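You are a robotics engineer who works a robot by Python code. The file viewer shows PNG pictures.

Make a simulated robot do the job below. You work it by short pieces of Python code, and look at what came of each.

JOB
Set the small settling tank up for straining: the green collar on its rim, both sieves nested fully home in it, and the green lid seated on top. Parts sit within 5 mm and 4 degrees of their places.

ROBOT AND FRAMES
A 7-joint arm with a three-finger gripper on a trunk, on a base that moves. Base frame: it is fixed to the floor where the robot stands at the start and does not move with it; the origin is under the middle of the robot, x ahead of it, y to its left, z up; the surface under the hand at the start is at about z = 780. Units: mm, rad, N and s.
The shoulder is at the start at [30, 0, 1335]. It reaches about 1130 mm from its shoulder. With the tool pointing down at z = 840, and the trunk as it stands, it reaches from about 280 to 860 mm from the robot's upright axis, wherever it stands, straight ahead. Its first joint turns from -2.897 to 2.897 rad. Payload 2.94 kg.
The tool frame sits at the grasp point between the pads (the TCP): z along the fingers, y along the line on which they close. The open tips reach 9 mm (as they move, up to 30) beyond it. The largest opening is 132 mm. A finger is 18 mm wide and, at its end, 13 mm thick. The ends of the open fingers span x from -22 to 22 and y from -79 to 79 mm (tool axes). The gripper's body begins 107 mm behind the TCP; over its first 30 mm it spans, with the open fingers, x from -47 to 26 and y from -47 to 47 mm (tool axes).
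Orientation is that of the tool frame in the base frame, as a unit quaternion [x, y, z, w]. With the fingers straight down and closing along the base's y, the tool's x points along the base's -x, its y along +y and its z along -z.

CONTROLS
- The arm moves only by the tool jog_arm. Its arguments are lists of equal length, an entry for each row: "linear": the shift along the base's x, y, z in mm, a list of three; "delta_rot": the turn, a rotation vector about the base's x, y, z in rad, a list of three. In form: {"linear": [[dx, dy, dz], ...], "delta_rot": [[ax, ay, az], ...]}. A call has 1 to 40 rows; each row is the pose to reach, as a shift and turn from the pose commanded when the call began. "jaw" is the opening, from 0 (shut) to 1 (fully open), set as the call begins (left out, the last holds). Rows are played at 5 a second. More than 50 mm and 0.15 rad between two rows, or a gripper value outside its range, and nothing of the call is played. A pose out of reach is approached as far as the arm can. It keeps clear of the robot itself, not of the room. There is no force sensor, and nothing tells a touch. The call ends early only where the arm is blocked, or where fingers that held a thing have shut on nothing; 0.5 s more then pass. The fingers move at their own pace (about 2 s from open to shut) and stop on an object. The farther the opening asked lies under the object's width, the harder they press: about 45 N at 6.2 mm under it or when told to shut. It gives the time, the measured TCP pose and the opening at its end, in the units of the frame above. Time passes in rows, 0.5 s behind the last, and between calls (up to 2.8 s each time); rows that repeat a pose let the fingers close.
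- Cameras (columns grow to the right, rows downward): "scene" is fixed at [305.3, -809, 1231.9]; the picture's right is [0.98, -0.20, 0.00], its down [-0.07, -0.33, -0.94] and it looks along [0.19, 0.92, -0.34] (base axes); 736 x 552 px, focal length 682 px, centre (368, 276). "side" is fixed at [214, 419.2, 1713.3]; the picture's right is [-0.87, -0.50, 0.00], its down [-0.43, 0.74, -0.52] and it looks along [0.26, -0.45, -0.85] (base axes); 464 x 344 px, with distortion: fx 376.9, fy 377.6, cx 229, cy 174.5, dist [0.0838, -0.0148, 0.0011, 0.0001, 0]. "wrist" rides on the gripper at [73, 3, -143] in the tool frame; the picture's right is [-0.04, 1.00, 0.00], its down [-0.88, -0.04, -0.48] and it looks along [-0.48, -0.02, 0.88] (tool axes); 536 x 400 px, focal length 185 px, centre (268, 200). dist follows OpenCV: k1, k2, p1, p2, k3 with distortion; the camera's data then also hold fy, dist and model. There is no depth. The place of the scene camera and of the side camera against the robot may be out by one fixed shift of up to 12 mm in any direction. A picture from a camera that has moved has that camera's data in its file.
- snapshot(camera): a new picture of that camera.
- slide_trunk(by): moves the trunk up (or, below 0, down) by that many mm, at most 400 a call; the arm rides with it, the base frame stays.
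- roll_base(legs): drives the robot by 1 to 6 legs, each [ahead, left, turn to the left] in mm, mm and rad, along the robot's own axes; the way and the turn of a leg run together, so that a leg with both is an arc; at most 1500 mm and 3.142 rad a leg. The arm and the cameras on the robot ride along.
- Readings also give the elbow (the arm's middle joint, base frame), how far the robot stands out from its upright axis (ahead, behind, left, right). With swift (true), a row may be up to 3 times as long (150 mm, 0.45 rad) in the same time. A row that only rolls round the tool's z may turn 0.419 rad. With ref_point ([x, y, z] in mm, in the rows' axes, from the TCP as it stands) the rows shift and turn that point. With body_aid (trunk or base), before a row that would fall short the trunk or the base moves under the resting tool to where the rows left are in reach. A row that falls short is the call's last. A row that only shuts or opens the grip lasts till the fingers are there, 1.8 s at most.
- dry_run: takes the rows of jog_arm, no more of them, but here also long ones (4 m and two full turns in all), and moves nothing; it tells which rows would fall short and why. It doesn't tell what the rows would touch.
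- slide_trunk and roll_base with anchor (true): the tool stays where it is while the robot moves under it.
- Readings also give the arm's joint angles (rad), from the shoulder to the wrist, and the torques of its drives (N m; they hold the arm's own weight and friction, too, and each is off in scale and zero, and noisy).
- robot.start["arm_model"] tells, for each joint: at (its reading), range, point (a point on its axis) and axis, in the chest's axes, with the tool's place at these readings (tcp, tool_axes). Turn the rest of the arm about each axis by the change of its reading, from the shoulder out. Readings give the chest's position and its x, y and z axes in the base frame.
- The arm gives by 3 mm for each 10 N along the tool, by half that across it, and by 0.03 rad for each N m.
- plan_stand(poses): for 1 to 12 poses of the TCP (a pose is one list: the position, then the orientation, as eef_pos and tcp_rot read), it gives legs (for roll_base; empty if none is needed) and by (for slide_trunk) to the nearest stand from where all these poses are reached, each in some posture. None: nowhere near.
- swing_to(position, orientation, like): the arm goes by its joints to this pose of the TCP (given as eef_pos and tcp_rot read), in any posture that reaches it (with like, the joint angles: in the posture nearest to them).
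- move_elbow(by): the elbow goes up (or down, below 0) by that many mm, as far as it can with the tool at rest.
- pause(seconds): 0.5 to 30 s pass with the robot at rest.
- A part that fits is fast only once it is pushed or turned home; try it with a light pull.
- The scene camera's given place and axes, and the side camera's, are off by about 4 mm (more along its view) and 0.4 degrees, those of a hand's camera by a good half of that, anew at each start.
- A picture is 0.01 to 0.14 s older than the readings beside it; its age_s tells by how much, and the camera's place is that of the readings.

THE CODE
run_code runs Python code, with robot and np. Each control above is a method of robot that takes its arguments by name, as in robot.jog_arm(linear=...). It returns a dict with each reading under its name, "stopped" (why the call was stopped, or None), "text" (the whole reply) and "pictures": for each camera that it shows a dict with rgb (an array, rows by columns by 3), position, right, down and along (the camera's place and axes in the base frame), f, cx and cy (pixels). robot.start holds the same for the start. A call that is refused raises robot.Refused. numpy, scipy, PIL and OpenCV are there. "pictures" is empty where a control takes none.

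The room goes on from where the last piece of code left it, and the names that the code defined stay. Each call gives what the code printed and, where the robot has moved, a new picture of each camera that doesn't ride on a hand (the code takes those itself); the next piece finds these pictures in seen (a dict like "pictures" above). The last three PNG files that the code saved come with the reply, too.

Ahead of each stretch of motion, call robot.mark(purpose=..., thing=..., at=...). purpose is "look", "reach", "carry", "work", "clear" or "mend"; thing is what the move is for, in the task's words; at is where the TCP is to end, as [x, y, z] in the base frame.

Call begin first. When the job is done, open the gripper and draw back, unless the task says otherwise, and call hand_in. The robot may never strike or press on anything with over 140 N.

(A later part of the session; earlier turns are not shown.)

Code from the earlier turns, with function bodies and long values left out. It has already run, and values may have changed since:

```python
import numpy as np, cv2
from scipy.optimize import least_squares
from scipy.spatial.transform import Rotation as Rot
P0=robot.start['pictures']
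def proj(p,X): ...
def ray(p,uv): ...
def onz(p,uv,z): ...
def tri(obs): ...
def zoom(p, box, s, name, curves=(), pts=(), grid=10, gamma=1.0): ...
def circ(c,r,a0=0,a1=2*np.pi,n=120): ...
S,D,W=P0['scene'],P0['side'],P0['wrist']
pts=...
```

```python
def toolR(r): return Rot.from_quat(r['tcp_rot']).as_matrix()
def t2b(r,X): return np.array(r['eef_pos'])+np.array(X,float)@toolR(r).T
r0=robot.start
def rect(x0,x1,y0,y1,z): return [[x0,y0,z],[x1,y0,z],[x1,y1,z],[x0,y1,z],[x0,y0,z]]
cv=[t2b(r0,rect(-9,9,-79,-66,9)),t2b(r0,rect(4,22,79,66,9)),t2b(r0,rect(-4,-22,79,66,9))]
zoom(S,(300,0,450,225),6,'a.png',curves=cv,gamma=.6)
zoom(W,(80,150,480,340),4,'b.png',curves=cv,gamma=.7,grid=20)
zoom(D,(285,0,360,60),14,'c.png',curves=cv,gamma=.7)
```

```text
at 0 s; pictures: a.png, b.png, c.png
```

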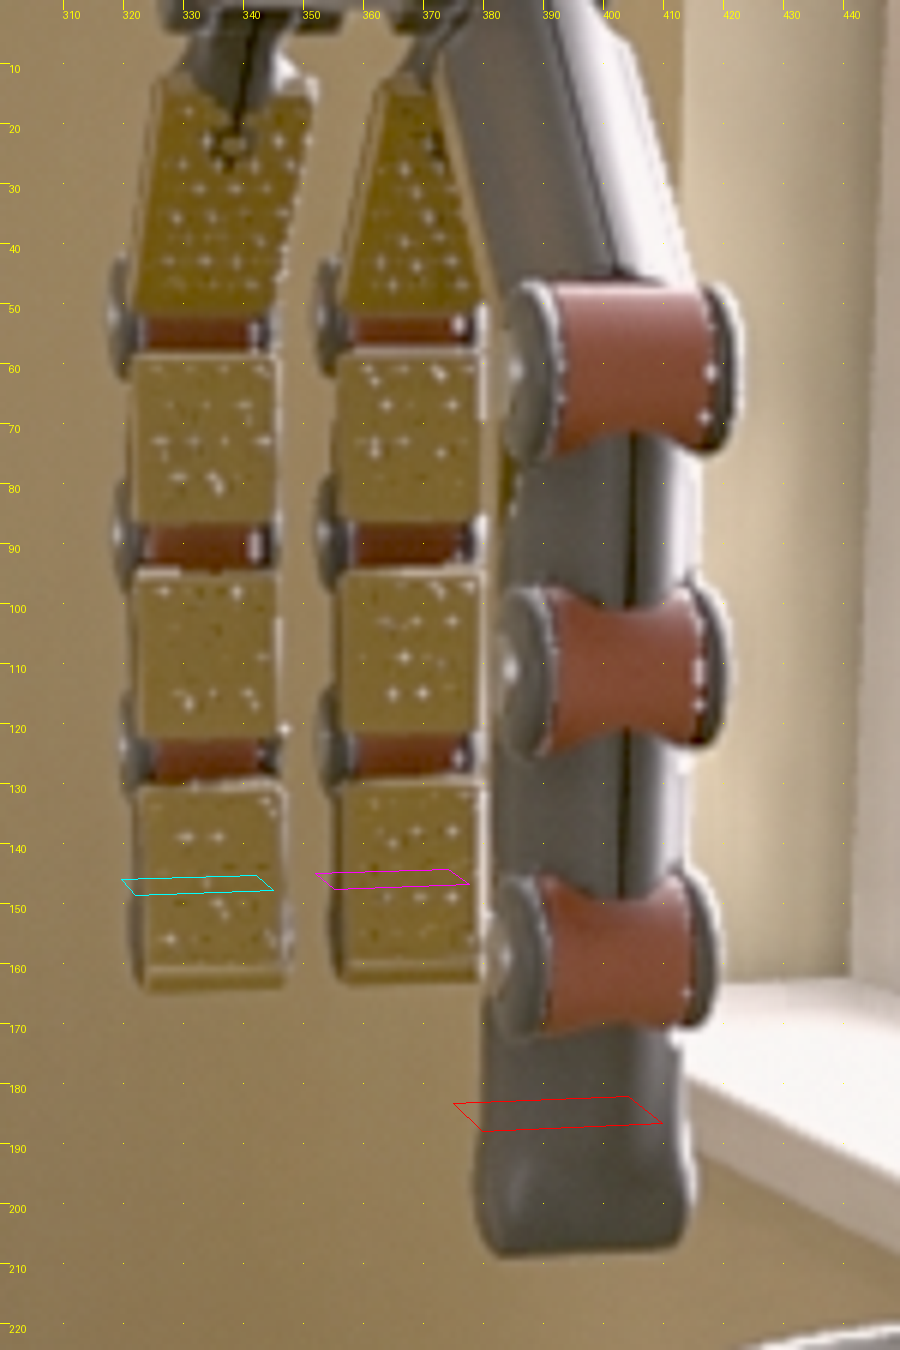

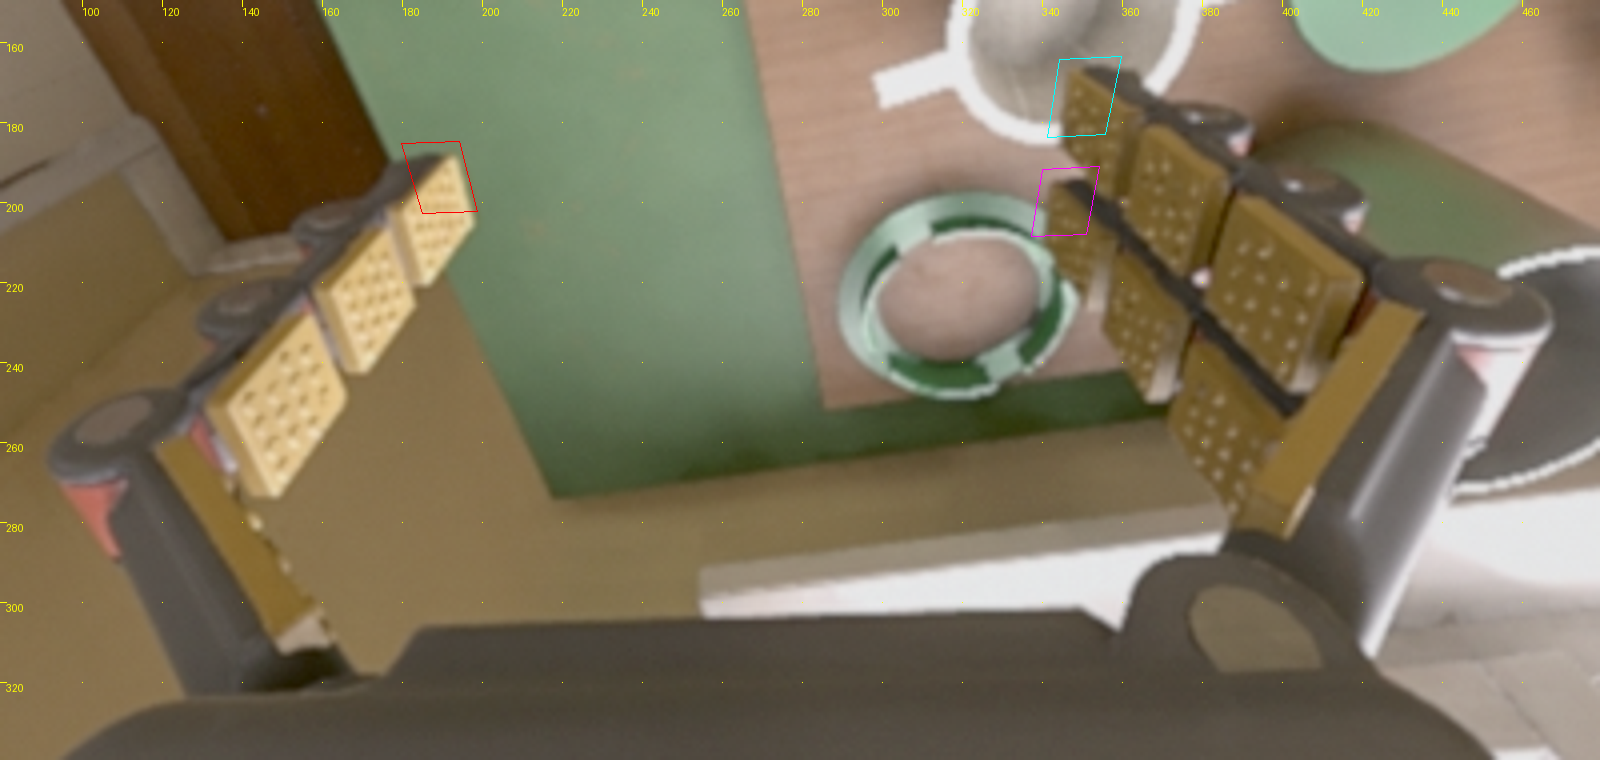

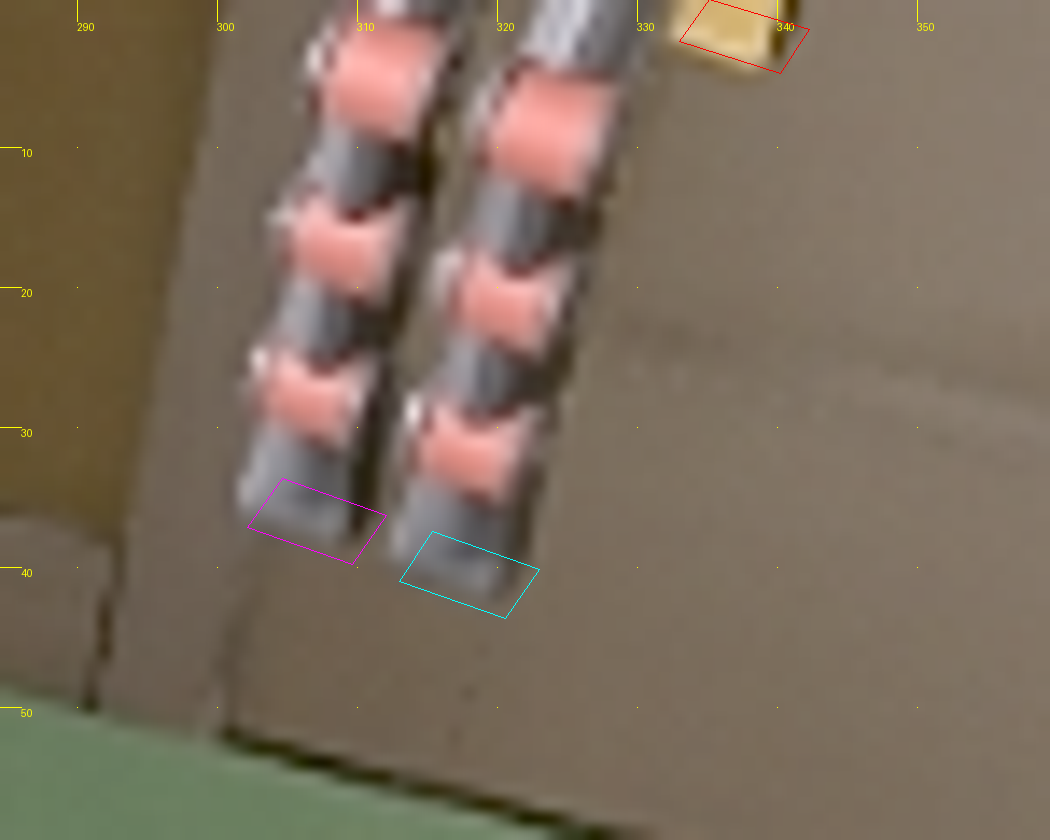

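```python
PAR={};PRI={}
def addp(n,v,sig=None):
    PAR[n]=np.atleast_1d(np.array(v,float)).copy()
    if sig is not None: PRI[n]=(PAR[n].copy(),np.array(sig,float))
addp('shift',[0,0,0],7)
for c in('scene','side'):
    addp(c+'_t',[0,0,0],[3,3,5]);addp(c+'_r',[0,0,0],0.006)
addp('wrist_t',[0,0,0],[2,2,3]);addp('wrist_r',[0,0,0],0.004)
IMG={}
def addimg(name,cam,p,r=None):
    IMG[name]=dict(cam=cam,p=p,r=r)
    if cam=='wrist':
        addp(name+'_t',[0,0,0],0.4);addp(name+'_r',[0,0,0],0.0015)
def cam(name,P=None):
    P=P or PAR
    I=IMG[name];p=dict(I['p']);c=I['cam']
    R=np.stack([p['right'],p['down'],p['along']],1)
    U,_,V=np.linalg.svd(R);R=U@V
    t=P[c+'_t'];r=P[c+'_r']
    if c=='wrist': t=t+P[name+'_t'];r=r+P[name+'_r']
    pos=p['position']+R@t+(P['shift'] if c!='wrist' else 0)
    R=R@cv2.Rodrigues(np.array(r,float))[0]
    p.update(position=pos,right=R[:,0],down=R[:,1],along=R[:,2],cx=p['cx']-.5,cy=p['cy']-.5)
    return p
addimg('S0','scene',S,r0);addimg('D0','side',D,r0);addimg('W0','wrist',W,r0)
OBS={}  # key -> dict(img, fn, uv, n or None, sig)
def addpt(key,img,fn,uv,sig=0.5):
    OBS[key]=dict(img=img,fn=fn,uv=np.atleast_2d(np.array(uv,float)),n=None,sig=sig)
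def resid(P,keys=None,split=False):
    out={};cams={}
    for k in (keys or OBS):
        o=OBS[k]
        if o['img'] not in cams: cams[o['img']]=cam(o['img'],P)
        e=proj(cams[o['img']],o['fn'](P))-o['uv']
        e=e.ravel() if o['n'] is None else (e*o['n']).sum(1)
        if o.get('bias'): e=e+o['bias'][1]*P[o['bias'][0]][0]
        out[k]=e if split else e/o['sig']
    return out if split else np.concatenate(list(out.values()))
def fit(free=None,keys=None,show=True):
    free=free or list(PAR)
    sz=[len(PAR[n]) for n in free];ix=np.cumsum([0]+sz)
    def un(x):
        P=dict(PAR)
        for i,n in enumerate(free):P[n]=x[ix[i]:ix[i+1]]
        return P
    def f(x):
        P=un(x);e=resid(P,keys)
        e=np.sign(e)*np.sqrt(2*1.5**2*(np.sqrt(1+(e/1.5)**2)-1))
        pr=[(P[n]-PRI[n][0])/PRI[n][1] for n in free if n in PRI]
        return np.concatenate([e]+pr+[(x-x0)*1e-3])
    x0=np.concatenate([PAR[n] for n in free])
    s=least_squares(f,x0,method='lm',x_scale='jac',max_nfev=3000,ftol=1e-6,diff_step=None)
    PAR.update({k:v.copy() for k,v in un(s.x).items()})
    sd=np.sqrt(np.diag(np.linalg.inv(s.jac.T@s.jac)))
    if show:
        for i,n in enumerate(free):
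            if show is True or any(n.startswith(q) for q in show):
                d=4 if n.endswith('_r') else 2
                print(n,PAR[n].round(d),'+-',sd[ix[i]:ix[i+1]].round(d))
    return s.cost
np.set_printoptions(suppress=True,linewidth=160)
nm={id(S):'S0',id(D):'D0',id(W):'W0'}
for k,o in pts.items():
    addp('X'+k,tri(o)[0])
    for p,uv in o: addpt((k,nm[id(p)]),nm[id(p)],lambda P,k=k:P['X'+k],uv,0.5 if not k.startswith('wall') else .8)
addpt(('fing','S0'),'S0',lambda P:t2b(r0,[[13,66,9],[-13,66,9],[0,-77,9]]),[(335.2,164.3),(368,163.2),(397.5,208.4)],1.0)
addpt(('fing','W0'),'W0',lambda P:t2b(r0,[[13,66,8],[-13,66,8],[0,-66,8]]),[(345.6,175.5),(341.8,202.8),(195.7,196.5)],1.0)
addpt(('fing','D0'),'D0',lambda P:t2b(r0,[[0,-66,9]]),[(335.5,3.8)],0.8)
print(fit())
for k,e in resid(PAR,split=True).items(): print(k,e.round(1))
```

```text
shift [-0.89  5.73  9.39] +- [2.61 3.68 2.93]
scene_t [-0.28 -1.8  -0.31] +- [2.54 2.65 4.15]
scene_r [ 0.0013  0.0012 -0.0019] +- [0.003  0.0026 0.0035]
side_t [-0.26  0.37 -0.6 ] +- [2.72 2.76 4.29]
side_r [-0.0028  0.0003  0.0022] +- [0.0036 0.0036 0.003 ]
wrist_t [-0.93 -1.61  3.48] +- [0.8  0.82 1.16]
wrist_r [ 0.0016 -0.0013  0.0006] +- [0.0031 0.003  0.0027]
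W0_t [-0.04 -0.06  0.06] +- [0.39 0.39 0.4 ]
W0_r [ 0.0002 -0.0002  0.0001] +- [0.0015 0.0015 0.0014]
Xf_far_l [411.51 -51.9  859.3 ] +- [1.34 1.91 2.23]
Xf_far_r [433.057  -45.4817 858.8239] +- [1.3885 1.9495 2.2567]
Xf_near_l [ 477.88 -281.1   858.91] +- [1.27 1.37 2.25]
Xf_near_r [ 499.1078 -274.3137  858.8434] +- [1.3561 1.4192 2.264 ]
Xc_r_far [587.82 283.56 828.29] +- [2.4  3.4  3.19]
Xc_r_near [587.06 261.88 828.93] +- [2.36 3.29 3.14]
Xc_l_far [349.65 289.95 828.03] +- [1.95 3.34 3.17]
Xc_l_near [349.03 270.02 829.09] +- [1.91 3.24 3.1 ]
Xknob [428.02  83.17 826.91] +- [1.63 2.45 2.64]
Xboard [ 823.49 -303.61  782.32] +- [4.07 2.3  4.64]
Xwall1 [ 620.25 -226.76  825.95] +- [2.2  2.05 2.85]
Xwall2 [ 635.47 -251.48  826.54] +- [2.29 2.03 2.88]
Xwall3 [ 763.56 -167.34  827.07] +- [3.03 2.37 3.07]
Xwall4 [ 662.08 -124.33  826.37] +- [2.49 2.59 2.92]
8.120747151843693
('f_far_l', 'S0') [-0.1 -0. ]
('f_far_l', 'D0') [-0.1  0. ]
('f_far_l', 'W0') [-0.1  0.2]
('f_far_r', 'S0') [-0.3 -0.1]
('f_far_r', 'D0') [-0.4 -0. ]
('f_far_r', 'W0') [-0.3  0.2]
('f_near_l', 'S0') [-0.  0.]
('f_near_l', 'D0') [0.1 0.1]
('f_near_l', 'W0') [0.  0.2]
('f_near_r', 'S0') [ 0.2 -0. ]
('f_near_r', 'D0') [ 0.3 -0. ]
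('f_near_r', 'W0') [ 0.3 -0.4]
('c_r_far', 'S0') [ 0.  -0.1]
('c_r_far', 'D0') [-0.2 -0.1]
('c_r_far', 'W0') [-0.1 -0.4]
('c_r_near', 'S0') [0.2 0.2]
('c_r_near', 'D0') [ 0.  -0.1]
('c_r_near', 'W0') [ 0.4 -0.2]
('c_l_far', 'S0') [ 0.2 -0. ]
('c_l_far', 'D0') [0.2 0.1]
('c_l_near', 'S0') [-0.  0.]
('c_l_near', 'D0') [-0. -0.]
('knob', 'S0') [-0.2  0.1]
('knob', 'D0') [-0. -0.]
('knob', 'W0') [0.  0.4]
('board', 'D0') [-0.1 -0.2]
('board', 'W0') [ 0.  -0.2]
('wall1', 'S0') [0. 0.]
('wall1', 'D0') [0.2 0.1]
('wall1', 'W0') [0.1 0.1]
('wall2', 'S0') [ 0.1 -0.1]
('wall2', 'D0') [-0.   0.2]
('wall2', 'W0') [-0.3 -0.3]
('wall3', 'S0') [-0.1 -0.1]
('wall3', 'D0') [-0.2  0.4]
('wall3', 'W0') [-0.9  0.3]
('wall4', 'S0') [ 0.1 -0.1]
('wall4', 'D0') [0.3 0.3]
('fing', 'S0') [ 0.2  0.2  0.4  0.2 -0.4 -0.2]
('fing', 'W0') [ 0.3  0.4 -0.3 -0.2 -0.1 -0.6]
('fing', 'D0') [-0.1 -0.1]
at 0 s; pictures: none, as the robot has not moved
```

```python
def fitcirc(obs,c0,r,fixz=None):
    def f(x):
        z=x[2] if fixz is None else fixz
        e=[]
        for im,uv in obs:
            p=cam(im);c=proj(p,circ([x[0],x[1],z],x[3],n=1500))
            for q in uv:
                d=c-q;i=np.argmin((d[:-1]**2).sum(1));t=c[i+1]-c[i];t/=np.linalg.norm(t)
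                e.append(d[i]@[-t[1],t[0]])
        return np.array(e)
    s=least_squares(f,list(c0)+[r]);return s.x.round(1),np.abs(s.fun).max().round(2)
print('tank',fitcirc([('S0',[(411,235.5),(450,221),(484,256.7),(538,241),(430,249.5),(520,252)]),('D0',[(105,159),(148,125.2),(180.7,152),(139,186.7)]),('W0',[(480,212.3),(504,229),(450,271.7),(480,260)])],[640,70,960],90))
print('flange',fitcirc([('S0',[(502.5,432),(612,496),(682.7,462),(550,482),(620,406.5),(660,488),(520,408)]),('D0',[(163.5,116),(226.5,114),(194.5,91.3),(195,138.8)]),('W0',[(289,226),(323,197.5),(300,204.5)])],[694,-200,800],97))
print('hole',fitcirc([('S0',[(531,429),(570,413.6),(620,420.5),(560,466.5),(650,445)]),('D0',[(174.3,115),(215.7,114),(194.5,98.3),(195,130.7)]),('W0',[(298.6,225),(339.3,222),(330,235.5)])],[694,-200,800],64))
print('walltop',fitcirc([('S0',[(575,387.5),(521.3,415),(615,462.5),(667,437),(650,410),(535,437)]),('D0',[(180,93.8),(210,93),(177,124),(210,124)]),('W0',[(325,208),(318,248),(343,235)])],[694,-200,825],76))
print('fine_o',fitcirc([('S0',[(314.5,405),(449.7,406),(382,371),(382,440.6)]),('D0',[(231.5,141),(284,142),(256,120.3),(259,162.7)]),('W0',[(316.2,157),(353,123.2),(340,185.5)])],[457,-166,859],71))
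print('fine_i',fitcirc([('S0',[(438.5,406),(382,376),(382,433.3),(340,385)]),('D0',[(236.2,141),(256,123.5),(259,158.5)]),('W0',[(321.5,157),(340,181),(373.5,148)])],[457,-166,859],60))
print('coarse_o',fitcirc([('S0',[(332,273.7),(330,304.5),(300,301),(300,280),(360,278),(360,301)]),('D0',[(134.5,281),(198,275),(169,247.3),(163,310.7)]),('W0',[(485,162),(520,124),(520,169.5)])],[468,276,828],71))
print('coarse_i',fitcirc([('S0',[(332,277.8),(330,299.5),(362.5,288)]),('D0',[(143.6,281),(169,255.2),(164,301.3),(187.3,280)]),('W0',[(494.6,160),(507,170)])],[468,276,828],51))
print('lid',fitcirc([('S0',[(267,359),(383.8,356),(320,384.5),(340,332.5),(290,338)]),('D0',[(190.5,225),(254.5,225),(222.5,195.5),(222,255)]),('W0',[(402,145),(474,118),(453,97.8),(424,167.2)])],[428,83,798],83))
print('tankbot',fitcirc([('S0',[(420,367.5),(440,375.5),(480,379.5),(525,365)]),('D0',[(152,220.3),(180,207.5),(135,216)])],[640,70,780],90))
print('finebot',fitcirc([('S0',[(381,486.3),(350,477),(410,479),(365,484.3),(400,483.5)]),('D0',[(260,167.7)])],[457,-166,780],45))
```

```text
tank (array([645.7,  83.3, 965.8,  89.7]), np.float64(0.65))
flange (array([ 692.1, -197.3,  800.3,   98. ]), np.float64(0.79))
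hole (array([ 693. , -197.7,  799. ,   66.5]), np.float64(1.77))
walltop (array([ 692.3, -197.4,  826.5,   78.6]), np.float64(0.5))
fine_o (array([ 455.3, -163.3,  859.1,   73.9]), np.float64(0.32))
fine_i (array([ 455.6, -164.1,  859.8,   61.1]), np.float64(0.27))
coarse_o (array([467.5, 276.4, 827.2,  73. ]), np.float64(2.9))
coarse_i (array([468.9, 277.5, 828. ,  52.4]), np.float64(0.86))
lid (array([428.3,  83. , 798.3,  84.6]), np.float64(0.54))
tankbot (array([646. ,  84.2, 783.1,  89.8]), np.float64(0.71))
finebot (array([ 454.2, -165.1,  784. ,   44.3]), np.float64(0.13))
at 0 s; pictures: none, as the robot has not moved
```

```python
from scipy.ndimage import map_coordinates, gaussian_filter1d
def poseT(v,X):
    # v: x,y,z,yaw[,rx,ry]
    c,s=np.cos(v[3]),np.sin(v[3]);R=np.array([[c,-s,0],[s,c,0],[0,0,1]])
    if len(v)>4: R=cv2.Rodrigues(np.array([v[4],v[5],0.]))[0]@R
    return np.asarray(X,float)@R.T+v[:3]
def val(P,e): return e(P) if callable(e) else (P[e][0] if isinstance(e,str) else e)
def getpose(P,pose):
    v=P[pose]
    return v if len(v)>3 else np.r_[v,0]
def arc(pose,r,z):
    def g(P,t):
        rr=val(P,r);a=np.radians(t)
        return poseT(getpose(P,pose),np.stack([rr*np.cos(a),rr*np.sin(a),np.full(len(a),val(P,z))],1))
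    return g
def seg(pose,A,B):
    def g(P,t):
        a=np.array(A(P),float);b=np.array(B(P),float)
        return poseT(getpose(P,pose),a+np.outer(t,b-a))
    return g
EDG={}
def edge(key,img,g,t,kind='edge',rng=2.0,thr=6,sig=0.4,mask=None,bias=None):
    EDG[key]=dict(img=img,g=g,t=np.array(t,float),kind=kind,rng=rng,thr=thr,sig=sig,mask=mask,bias=bias);measure(key)
def measure(key,rng=None):
    E=EDG[key];p=cam(E['img']);t=E['t'];g=E['g'];rng=rng or E['rng']
    uv=proj(p,g(PAR,t));tt=proj(p,g(PAR,t+1e-3))-uv;tt/=np.linalg.norm(tt,axis=1,keepdims=True)
    n=np.stack([-tt[:,1],tt[:,0]],1)
    s=np.arange(-rng-2,rng+2.01,.125)
    I=IMG[E['img']]
    if 'spl' not in I:
        from scipy.ndimage import spline_filter
        I['spl']=[spline_filter(p['rgb'][...,c].astype(float)) for c in range(3)]
    prof=0
    for o in(-.8,0,.8):
        q=uv[:,None]+s[None,:,None]*n[:,None]+o*tt[:,None]
        prof=prof+np.stack([map_coordinates(I['spl'][c],[q[...,1],q[...,0]],order=3,prefilter=False,mode='nearest') for c in range(3)],-1)/3
    L=prof@[.3,.59,.11]
    k=E['kind']
    if k=='ridge': sc=-gaussian_filter1d(L,8,axis=1,order=2,mode='nearest')*64
    elif k=='edge': sc=np.linalg.norm(gaussian_filter1d(prof,3,axis=1,order=1,mode='nearest'),axis=2)*8/1.7
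    elif k=='up': sc=gaussian_filter1d(L,3,axis=1,order=1,mode='nearest')*8
    elif k=='down': sc=-gaussian_filter1d(L,3,axis=1,order=1,mode='nearest')*8
    m=np.abs(s)<=rng;sc=sc[:,m];s=s[m]
    i=sc.argmax(1);H,Wd=p['rgb'].shape[:2]
    ok=(sc.max(1)>E['thr'])&(i>0)&(i<len(s)-1)&(uv[:,0]>3)&(uv[:,0]<Wd-4)&(uv[:,1]>3)&(uv[:,1]<H-4)
    if E['mask'] is not None: ok&=E['mask'](uv[:,0],uv[:,1])
    if 'occ' in I: ok&=~I['occ'][np.clip(uv[:,1].round().astype(int),0,H-1),np.clip(uv[:,0].round().astype(int),0,Wd-1)]
    if ok.sum()==0: OBS.pop(key,None);return
    tk=t[ok]
    OBS[key]=dict(img=E['img'],fn=lambda P:g(P,tk),uv=(uv+s[i][:,None]*n)[ok],n=n[ok],sig=E['sig']*max(1,np.sqrt(ok.sum()/10)),bias=E['bias'])
def occl(img,polys):
    H,Wd=IMG[img]['p']['rgb'].shape[:2];m=np.zeros((H,Wd),np.uint8)
    for q in polys: cv2.fillPoly(m,[np.array(q,np.int32)],1)
    IMG[img]['occ']=m>0
def showfit(img,box,s,name,gamma=.8,extra=(),grid=20):
    pts=[];cur=[]
    for k,o in OBS.items():
        if o['img']==img:
            pts+=list(o['uv'])
            if k in EDG: cur.append(EDG[k]['g'](PAR,np.linspace(EDG[k]['t'][0],EDG[k]['t'][-1],80)))
    zoom(cam(img),box,s,name,curves=cur+list(extra),pts=pts,gamma=gamma,grid=grid)
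def rep(imgs):
    for k,e in resid(PAR,split=True).items():
        if OBS[k]['img'] in imgs: print(k,len(e),'mean %.2f rms %.2f'%(e.mean(),np.sqrt((e**2).mean())),end=' | ')
    print()
for k in list(OBS):
    if k[0]!='fing': del OBS[k]
for k in list(PAR):
    if k.startswith('X'): del PAR[k]
addp('tank',[645.7,83.3,965.8]);addp('tR',89.7)
addp('col0',[692.2,-197.4,800.3,np.radians(33)])
for k,v in dict(cRf=98,cRh=66,cRw=78.6,cH=26,cN0=10.7,cN1=10.7,sRo=73.5,fRi=61.5,kRi=52.5,sL=119.3,fW=10.7,kW=10.7,lR=84.6).items(): addp(k,v,3)
addp('fine0',[455.3,-163.5,859.2,np.radians(106.2)]);addp('coar0',[468.4,276.4,828.4,np.radians(-1.7)]);addp('lid0',[428.3,83,798.3])
for c in('scene','side','wrist'): addp('b_'+c,0.2,0.3)
occl('W0',[[(344,163),(367,166),(395,178),(425,197),(470,222),(440,290),(380,290),(338,215)]])
A360=np.arange(0,360,8.)
def sieve_edges(img,pose,Ri,Wn,rng=2,outer_mask=None,inner_mask=None,arms=(1,-1)):
    b='b_'+IMG[img]['cam']
    # normal points outward for counter-clockwise curves seen from above
    for j,a in enumerate((np.arange(14,167,6.),np.arange(194,347,6.))):
        edge((pose,'o',j,img),img,arc(pose,'sRo',0),a,'down',rng,bias=(b,1),mask=outer_mask)
    edge((pose,'i',img),img,arc(pose,Ri,0),A360,'up',rng,bias=(b,-1),thr=15,mask=inner_mask)
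    for s in arms:
        edge((pose,'a',s,img),img,seg(pose,lambda P,s=s:[s*79,-s*P[Wn][0],0],lambda P,s=s:[s*115,-s*P[Wn][0],0]),np.linspace(0,1,6),'down',rng,bias=(b,1))
        edge((pose,'b',s,img),img,seg(pose,lambda P,s=s:[s*115,s*P[Wn][0],0],lambda P,s=s:[s*79,s*P[Wn][0],0]),np.linspace(0,1,6),'down',rng,bias=(b,1))
        edge((pose,'e',s,img),img,seg(pose,lambda P,s=s:[s*P['sL'][0],-s*6,0],lambda P,s=s:[s*P['sL'][0],s*6,0]),np.linspace(0,1,3),'down',rng,bias=(b,1))
for im in('S0','D0','W0'):
    edge(('tank',im),im,arc('tank','tR',0),A360,'ridge',mask=(lambda u,v:~((u>490)&(v<243))) if im=='S0' else None)
    edge(('lid',im),im,arc('lid0','lR',0),A360,'edge',1.5,mask=(lambda u,v:~((u>322)&(v>362))) if im=='S0' else None)
    edge(('flange',im),im,arc('col0','cRf',0),A360,'edge',1.5,mask={'S0':lambda u,v:(v>445)|(u<518),'D0':lambda u,v:(v>106),'W0':lambda u,v:(v<242)&(u<338)}[im])
    for j in range(4): edge(('wall',j,im),im,arc('col0','cRw','cH'),np.linspace(16,74,8)+90*j,'ridge',1.5,thr=8)
    sieve_edges(im,'fine0','fRi','fW')
    sieve_edges(im,'coar0','kRi','kW',arms=(1,-1) if im!='S0' else ())
def wallend(pose,j,s):
    return lambda P:arc(pose,'cRw','cH')(P,np.array([90*j+s*P['cN%d'%(j%2)][0]]))
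for (j,s),uv in {(0,-1):(634.2,401),(0,1):(611.8,393),(1,-1):(539.3,392.7),(1,1):(526.7,401.5),(2,-1):(544.7,443.7),(2,1):(568.5,454.5),(3,-1):(653.7,454.8),(3,1):(665,444)}.items():
    addpt(('we',j,s),'S0',wallend('col0',j,s),uv,0.5)
import time;t=time.time()
fit(show=False)
for k in EDG: measure(k,1.2)
print(fit(),time.time()-t)
rep(['S0','D0','W0'])
showfit('S0',(250,210,700,510),3,'a.png');showfit('D0',(95,80,300,320),5,'b.png');showfit('W0',(285,85,536,285),5,'c.png')
```

```text
shift [-0.3   7.56  8.04] +- [2.31 2.95 2.51]
scene_t [ 0.04 -2.35 -0.26] +- [2.45 2.55 3.62]
scene_r [ 0.0021  0.0004 -0.0024] +- [0.001  0.0021 0.0013]
side_t [-0.15  1.02  0.76] +- [2.61 2.56 3.76]
side_r [0.0005 0.0021 0.0009] +- [0.002  0.0023 0.0023]
wrist_t [-0.8  -1.79  3.08] +- [0.68 0.67 0.92]
wrist_r [ 0.0016 -0.002   0.0014] +- [0.0019 0.0021 0.0022]
W0_t [-0.03 -0.07  0.05] +- [0.39 0.39 0.4 ]
W0_r [ 0.0002 -0.0003  0.0002] +- [0.0014 0.0014 0.0014]
tank [645.15  82.69 966.52] +- [1.49 1.85 1.03]
tR [89.31] +- [0.41]
col0 [ 691.37 -196.89  801.54    0.58] +- [1.42 1.11 1.61 0.  ]
cRf [97.71] +- [0.43]
cRh [66.] +- [3.]
cRw [78.] +- [0.33]
cH [26.18] +- [0.29]
cN0 [10.36] +- [0.21]
cN1 [10.43] +- [0.34]
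sRo [73.17] +- [0.34]
fRi [61.28] +- [0.32]
kRi [53.35] +- [0.35]
sL [118.7] +- [0.52]
fW [11.03] +- [0.18]
kW [10.82] +- [0.25]
lR [83.84] +- [0.37]
fine0 [ 455.23 -163.58  860.17    1.85] +- [0.7  0.96 1.3  0.  ]
coar0 [467.3  275.25 829.62  -0.03] +- [1.5  2.49 1.52 0.  ]
lid0 [427.93  82.19 799.7 ] +- [1.13 1.82 1.59]
b_scene [0.1] +- [0.1]
b_side [0.11] +- [0.08]
b_wrist [0.31] +- [0.08]
48.30943957567591 1.636868953704834
('fing', 'S0') 6 mean -0.03 rms 0.27 | ('fing', 'W0') 6 mean -0.03 rms 0.35 | ('fing', 'D0') 2 mean 0.11 rms 0.20 | ('tank', 'S0') 34 mean 0.05 rms 0.16 | ('lid', 'S0') 36 mean 0.04 rms 0.17 | ('flange', 'S0') 27 mean -0.03 rms 0.12 | ('wall', 0, 'S0') 8 mean -0.07 rms 0.08 | ('wall', 1, 'S0') 8 mean -0.12 rms 0.16 | ('wall', 2, 'S0') 8 mean -0.04 rms 0.06 | ('wall', 3, 'S0') 8 mean -0.05 rms 0.08 | ('fine0', 'o', 0, 'S0') 26 mean 0.03 rms 0.15 | ('fine0', 'o', 1, 'S0') 25 mean -0.11 rms 0.20 | ('fine0', 'i', 'S0') 39 mean 0.01 rms 0.15 | ('fine0', 'a', 1, 'S0') 6 mean -0.03 rms 0.17 | ('fine0', 'b', 1, 'S0') 6 mean -0.10 rms 0.12 | ('fine0', 'e', 1, 'S0') 3 mean 0.26 rms 0.27 | ('fine0', 'a', -1, 'S0') 6 mean 0.03 rms 0.05 | ('fine0', 'b', -1, 'S0') 6 mean 0.05 rms 0.13 | ('fine0', 'e', -1, 'S0') 3 mean -0.15 rms 0.16 | ('coar0', 'o', 0, 'S0') 26 mean 0.05 rms 0.13 | ('coar0', 'o', 1, 'S0') 26 mean 0.07 rms 0.13 | ('coar0', 'i', 'S0') 35 mean 0.01 rms 0.18 | ('tank', 'D0') 45 mean -0.05 rms 0.12 | ('lid', 'D0') 45 mean -0.00 rms 0.17 | ('flange', 'D0') 25 mean 0.02 rms 0.23 | ('wall', 0, 'D0') 6 mean 0.15 rms 0.18 | ('wall', 1, 'D0') 8 mean 0.33 rms 0.38 | ('wall', 2, 'D0') 7 mean 0.25 rms 0.28 | ('wall', 3, 'D0') 8 mean 0.07 rms 0.13 | ('fine0', 'o', 0, 'D0') 26 mean -0.09 rms 0.16 | ('fine0', 'o', 1, 'D0') 26 mean -0.04 rms 0.20 | ('fine0', 'i',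 'D0') 38 mean 0.05 rms 0.22 | ('fine0', 'a', 1, 'D0') 6 mean 0.05 rms 0.14 | ('fine0', 'b', 1, 'D0') 6 mean -0.07 rms 0.13 | ('fine0', 'e', 1, 'D0') 3 mean -0.13 rms 0.14 | ('fine0', 'a', -1, 'D0') 6 mean -0.01 rms 0.12 | ('fine0', 'b', -1, 'D0') 6 mean 0.05 rms 0.10 | ('fine0', 'e', -1, 'D0') 3 mean 0.03 rms 0.07 | ('coar0', 'o', 0, 'D0') 26 mean 0.04 rms 0.16 | ('coar0', 'o', 1, 'D0') 26 mean 0.01 rms 0.13 | ('coar0', 'i', 'D0') 38 mean 0.01 rms 0.30 | ('coar0', 'a', 1, 'D0') 6 mean 0.04 rms 0.07 | ('coar0', 'b', 1, 'D0') 6 mean -0.08 rms 0.11 | ('coar0', 'e', 1, 'D0') 3 mean 0.09 rms 0.10 | ('coar0', 'a', -1, 'D0') 6 mean 0.09 rms 0.11 | ('coar0', 'b', -1, 'D0') 6 mean 0.08 rms 0.09 | ('coar0', 'e', -1, 'D0') 3 mean 0.24 rms 0.24 | ('tank', 'W0') 25 mean 0.02 rms 0.10 | ('lid', 'W0') 44 mean -0.07 rms 0.12 | ('flange', 'W0') 22 mean 0.06 rms 0.22 | ('wall', 0, 'W0') 5 mean 0.01 rms 0.06 | ('wall', 1, 'W0') 7 mean 0.09 rms 0.29 | ('wall', 2, 'W0') 8 mean 0.03 rms 0.33 | ('wall', 3, 'W0') 8 mean 0.09 rms 0.12 | ('fine0', 'o', 0, 'W0') 26 mean -0.09 rms 0.22 | ('fine0', 'o', 1, 'W0') 15 mean -0.02 rms 0.12 | ('fine0', 'i', 'W0') 29 mean -0.05 rms 0.16 | ('fine0', 'a', 1, 'W0') 6 mean -0.03 rms 0.10 | ('fine0', 'b', 1, 'W0') 6 mean 0.10 rms 0.12 | ('fine0', 'e', 1, 'W0') 3 mean -0.11 rms 0.15 | ('fine0', 'a', -1, 'W0') 6 mean -0.03 rms 0.14 | ('fine0', 'b', -1, 'W0') 6 mean -0.01 rms 0.11 | ('fine0', 'e', -1, 'W0') 3 mean 0.17 rms 0.18 | ('coar0', 'o', 0, 'W0') 7 mean 0.12 rms 0.15 | ('coar0', 'o', 1, 'W0') 26 mean 0.10 rms 0.14 | ('coar0', 'i', 'W0') 27 mean -0.03 rms 0.16 | ('coar0', 'a', 1, 'W0') 6 mean -0.20 rms 0.21 | ('coar0', 'b', 1, 'W0') 6 mean -0.01 rms 0.05 | ('coar0', 'e', 1, 'W0') 3 mean -0.39 rms 0.39 | ('we', 0, -1) 2 mean 0.19 rms 0.25 | ('we', 0, 1) 2 mean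 0.09 rms 0.11 | ('we', 1, -1) 2 mean 0.10 rms 0.13 | ('we', 1, 1) 2 mean -0.21 rms 0.22 | ('we', 2, -1) 2 mean 0.03 rms 0.18 | ('we', 2, 1) 2 mean 0.02 rms 0.10 | ('we', 3, -1) 2 mean -0.17 rms 0.18 | ('we', 3, 1) 2 mean -0.23 rms 0.25 |
at 0 s; pictures: a.png, b.png, c.png
```

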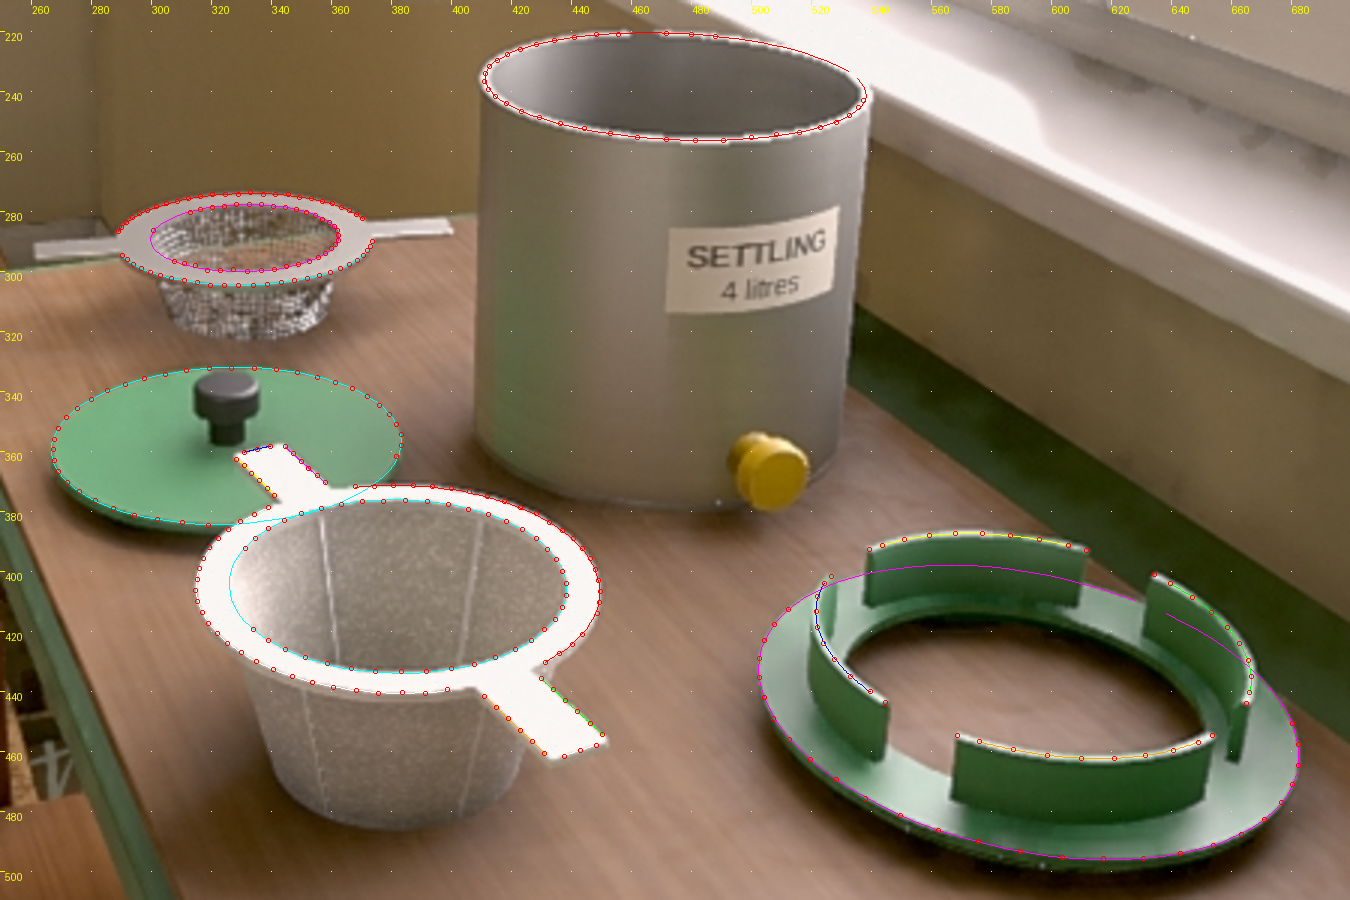

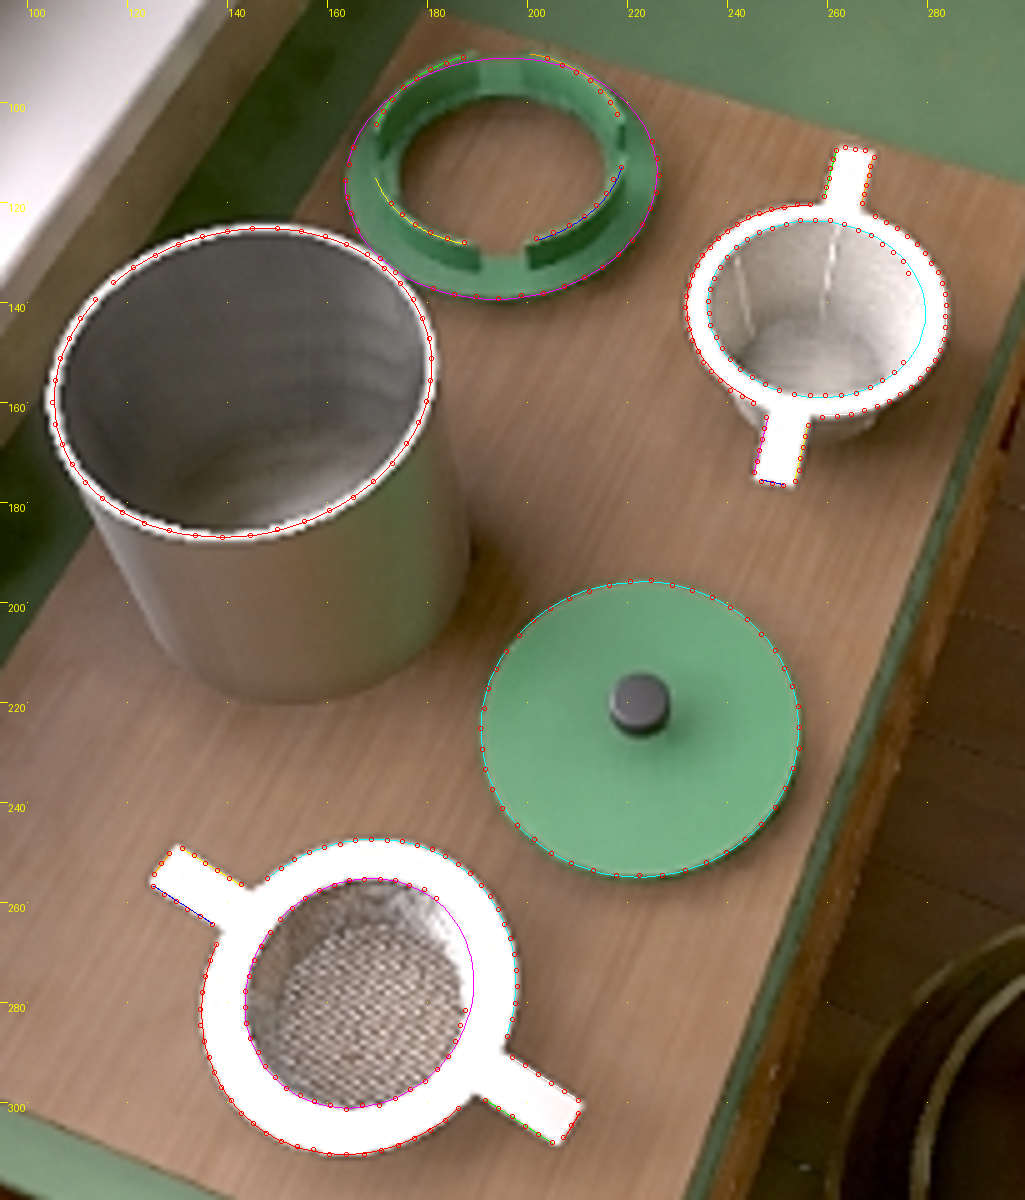

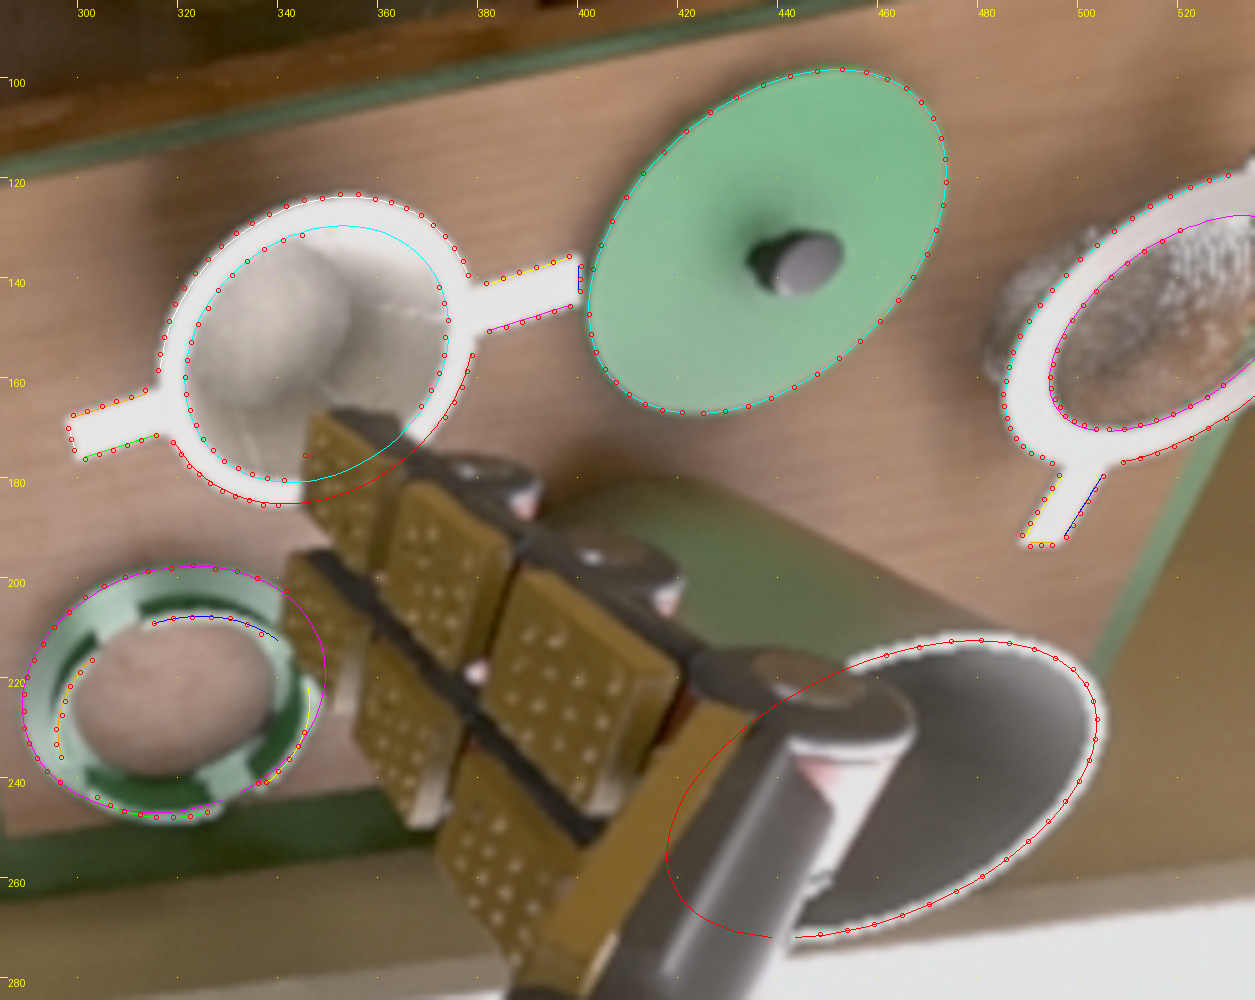

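```python
from scipy.spatial.transform import Slerp
RD=Rot.from_quat([0,1,0,0])
def Ryaw(d): return Rot.from_euler('z',d,degrees=True)*RD
CMD=dict(p=np.array(r0['eef_pos']),R=Rot.from_quat(r0['tcp_rot']))
def mkpath(wps,R1=None,vmax=42,acc=14,blend=60,rot=(0,1),vend=None,slow=0):
    W_=[CMD['p']]+[np.array(w,float) for w in wps]
    R0=CMD['R'];R1=R0 if R1 is None else R1
    pts=[W_[0]]
    for i in range(1,len(W_)-1):
        a,b,c=W_[i-1],W_[i],W_[i+1];la,lc=np.linalg.norm(b-a),np.linalg.norm(c-b)
        bl=blend[i-1] if hasattr(blend,'__len__') else blend
        A=b+(a-b)/la*min(bl,la*(1 if i==1 else .5));C=b+(c-b)/lc*min(bl,lc*(1 if i==len(W_)-2 else .5))
        pts+=[(1-t)**2*A+2*t*(1-t)*b+t*t*C for t in np.linspace(0,1,20)]
    pts=np.array(pts+[W_[-1]]);s=np.r_[0,np.cumsum(np.linalg.norm(np.diff(pts,axis=0),axis=1))];L=max(s[-1],1e-6)
    rv=(R1*R0.inv()).as_rotvec()
    for n in range(1,41):
        k=np.arange(n)+.5;v=np.minimum(np.minimum(k*acc,(n-k)*(vend or acc)),vmax)
        if v.sum()<L: continue
        u=np.cumsum(v)/v.sum();w=np.clip((u-rot[0])/(rot[1]-rot[0]),0,1);w=.5*w+.5*w*w*(3-2*w)
        if np.diff(np.r_[0,w]).max()*np.linalg.norm(rv)<0.145: break
    else: raise Exception('too long')
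    P=np.stack([np.interp(u*L,s,pts[:,j]) for j in range(3)],1)
    return (P-CMD['p']).round(2).tolist(),(w[:,None]*rv).round(5).tolist(),W_[-1],R1
def go(wps,R1=None,jaw=None,dry=False,**kw):
    lin,dr,p1,R1=mkpath(wps,R1,**kw)
    if dry:
        print(len(lin),robot.dry_run(linear=lin,delta_rot=dr)['text']);return
    a=dict(linear=lin,delta_rot=dr)
    if jaw is not None:a['jaw']=jaw/132.
    r=robot.jog_arm(**a)
    CMD.update(p=p1,R=R1);status(r);return r
def status(r):
    global LAST;LAST=r
    print('t',r['t'],'stopped',r['stopped'],'pos',r['eef_pos'],'err',(np.array(r['eef_pos'])-CMD['p']).round(1),'roterr',(Rot.from_quat(r['tcp_rot'])*CMD['R'].inv()).as_rotvec().round(4),'gap',r['finger_gap'])
    print('  q',r['joint angles'],'tau',r['joint torques'],'chest',r['chest position'])
def grip(mm):
    r=robot.jog_arm(linear=[[0,0,0]],delta_rot=[[0,0,0]],jaw=mm/132.);status(r);return r
def snap(i,cams=('scene','side','wrist')):
    for c in cams:
        r=robot.snapshot(camera=c)
        addimg({'scene':'S','side':'D','wrist':'W'}[c]+str(i),c,r['pictures'][c],LAST)
u=lambda d:np.array([np.cos(np.radians(d)),np.sin(np.radians(d)),0])
poses=[([676,-272,835],-11.7),([630,8,1000],-11.7),([630,8,1050],-11.7),([485,-265,882],-73.9),([703,-6,1130],-56.7),([703,-6,1000],-56.7),([573,272,852],-1.7),([734,141,1100],33),([734,141,1000],33),([428,82,838],0),([645,83,1080],0)]
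print(robot.plan_stand(poses=[list(p)+list(Ryaw(y).as_quat()) for p,y in poses])['text'])
print(robot.dry_run(linear=[list(np.array(p)-CMD['p']) for p,y in poses],delta_rot=[[0,0,np.radians(y)] for p,y in poses])['text'])
for z in(880,920,960,1000): print(z,onz(cam('S0'),[(540,238),(736,330)],z).round(0).tolist(),onz(cam('D0'),[(177,22),(0,250)],z).round(0).tolist())
```

```text
legs: []
by: 0.0
every row is in reach
880 [[870.0, 328.0, 880.0], [937.0, -110.0, 880.0]] [[918.0, -454.0, 880.0], [816.0, 414.0, 880.0]]
920 [[808.0, 204.0, 920.0], [867.0, -186.0, 920.0]] [[885.0, -412.0, 920.0], [787.0, 415.0, 920.0]]
960 [[745.0, 79.0, 960.0], [797.0, -262.0, 960.0]] [[851.0, -370.0, 960.0], [758.0, 415.0, 960.0]]
1000 [[683.0, -46.0, 1000.0], [727.0, -339.0, 1000.0]] [[818.0, -328.0, 1000.0], [730.0, 416.0, 1000.0]]
at 0 s; pictures: scene, side
```

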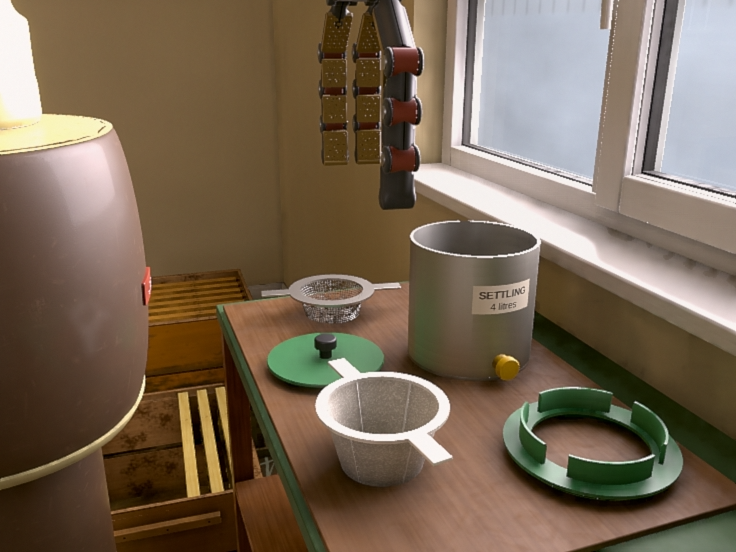

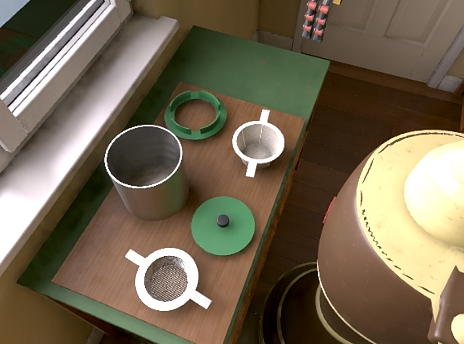

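```python
c=PAR['col0'];aw=np.degrees(c[3])+225;print(aw)
G=c[:3]+76.4*u(aw);G[2]=835
robot.mark(purpose='reach',thing='green collar',at=G.round(1).tolist())
go([[G[0],G[1],985],[G[0],G[1],880]],Ryaw(aw-270),jaw=32,blend=90,rot=(0,.85))
snap(1)
def fingers(r,ext,gap=None):
    g=(gap if gap is not None else r['finger_gap'])/2
    return [t2b(r,rect(-9,9,-g-13,-g,ext)),t2b(r,rect(4,22,g+13,g,ext)),t2b(r,rect(-4,-22,g+13,g,ext))]
def colcurves(pose):
    t=np.linspace(0,360,120)
    return [arc(pose,'cRf',0)(PAR,t),arc(pose,'cRh',0)(PAR,t)]+[arc(pose,'cRw','cH')(PAR,np.linspace(10.4,79.6,30)+90*j) for j in range(4)]
zoom(cam('S1'),(490,300,720,520),5,'a.png',curves=fingers(LAST,30)+colcurves('col0'),gamma=.7)
zoom(cam('W1'),(100,40,500,340),4,'b.png',curves=fingers(LAST,30)+colcurves('col0'),gamma=.8,grid=20)
zoom(cam('D1'),(140,40,240,150),10,'c.png',curves=fingers(LAST,30)+colcurves('col0'),gamma=.8)
```

```text
258.2823508020854
t 4.0 stopped None pos [673.4, -270.8, 881.0] err [-2.5  0.9  1. ] roterr [0.0002 0.002  0.0022] gap 32.2
  q [0.389, 0.967, 0.401, 1.148, -0.009, 0.614, -0.18] tau [0.3, -35.89, -22.01, -9.82, -0.09, 0.13, -0.08] chest [9.4, -11.0, 1336.1]
at 4 s; pictures: scene, side, a.png, b.png, c.png
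```

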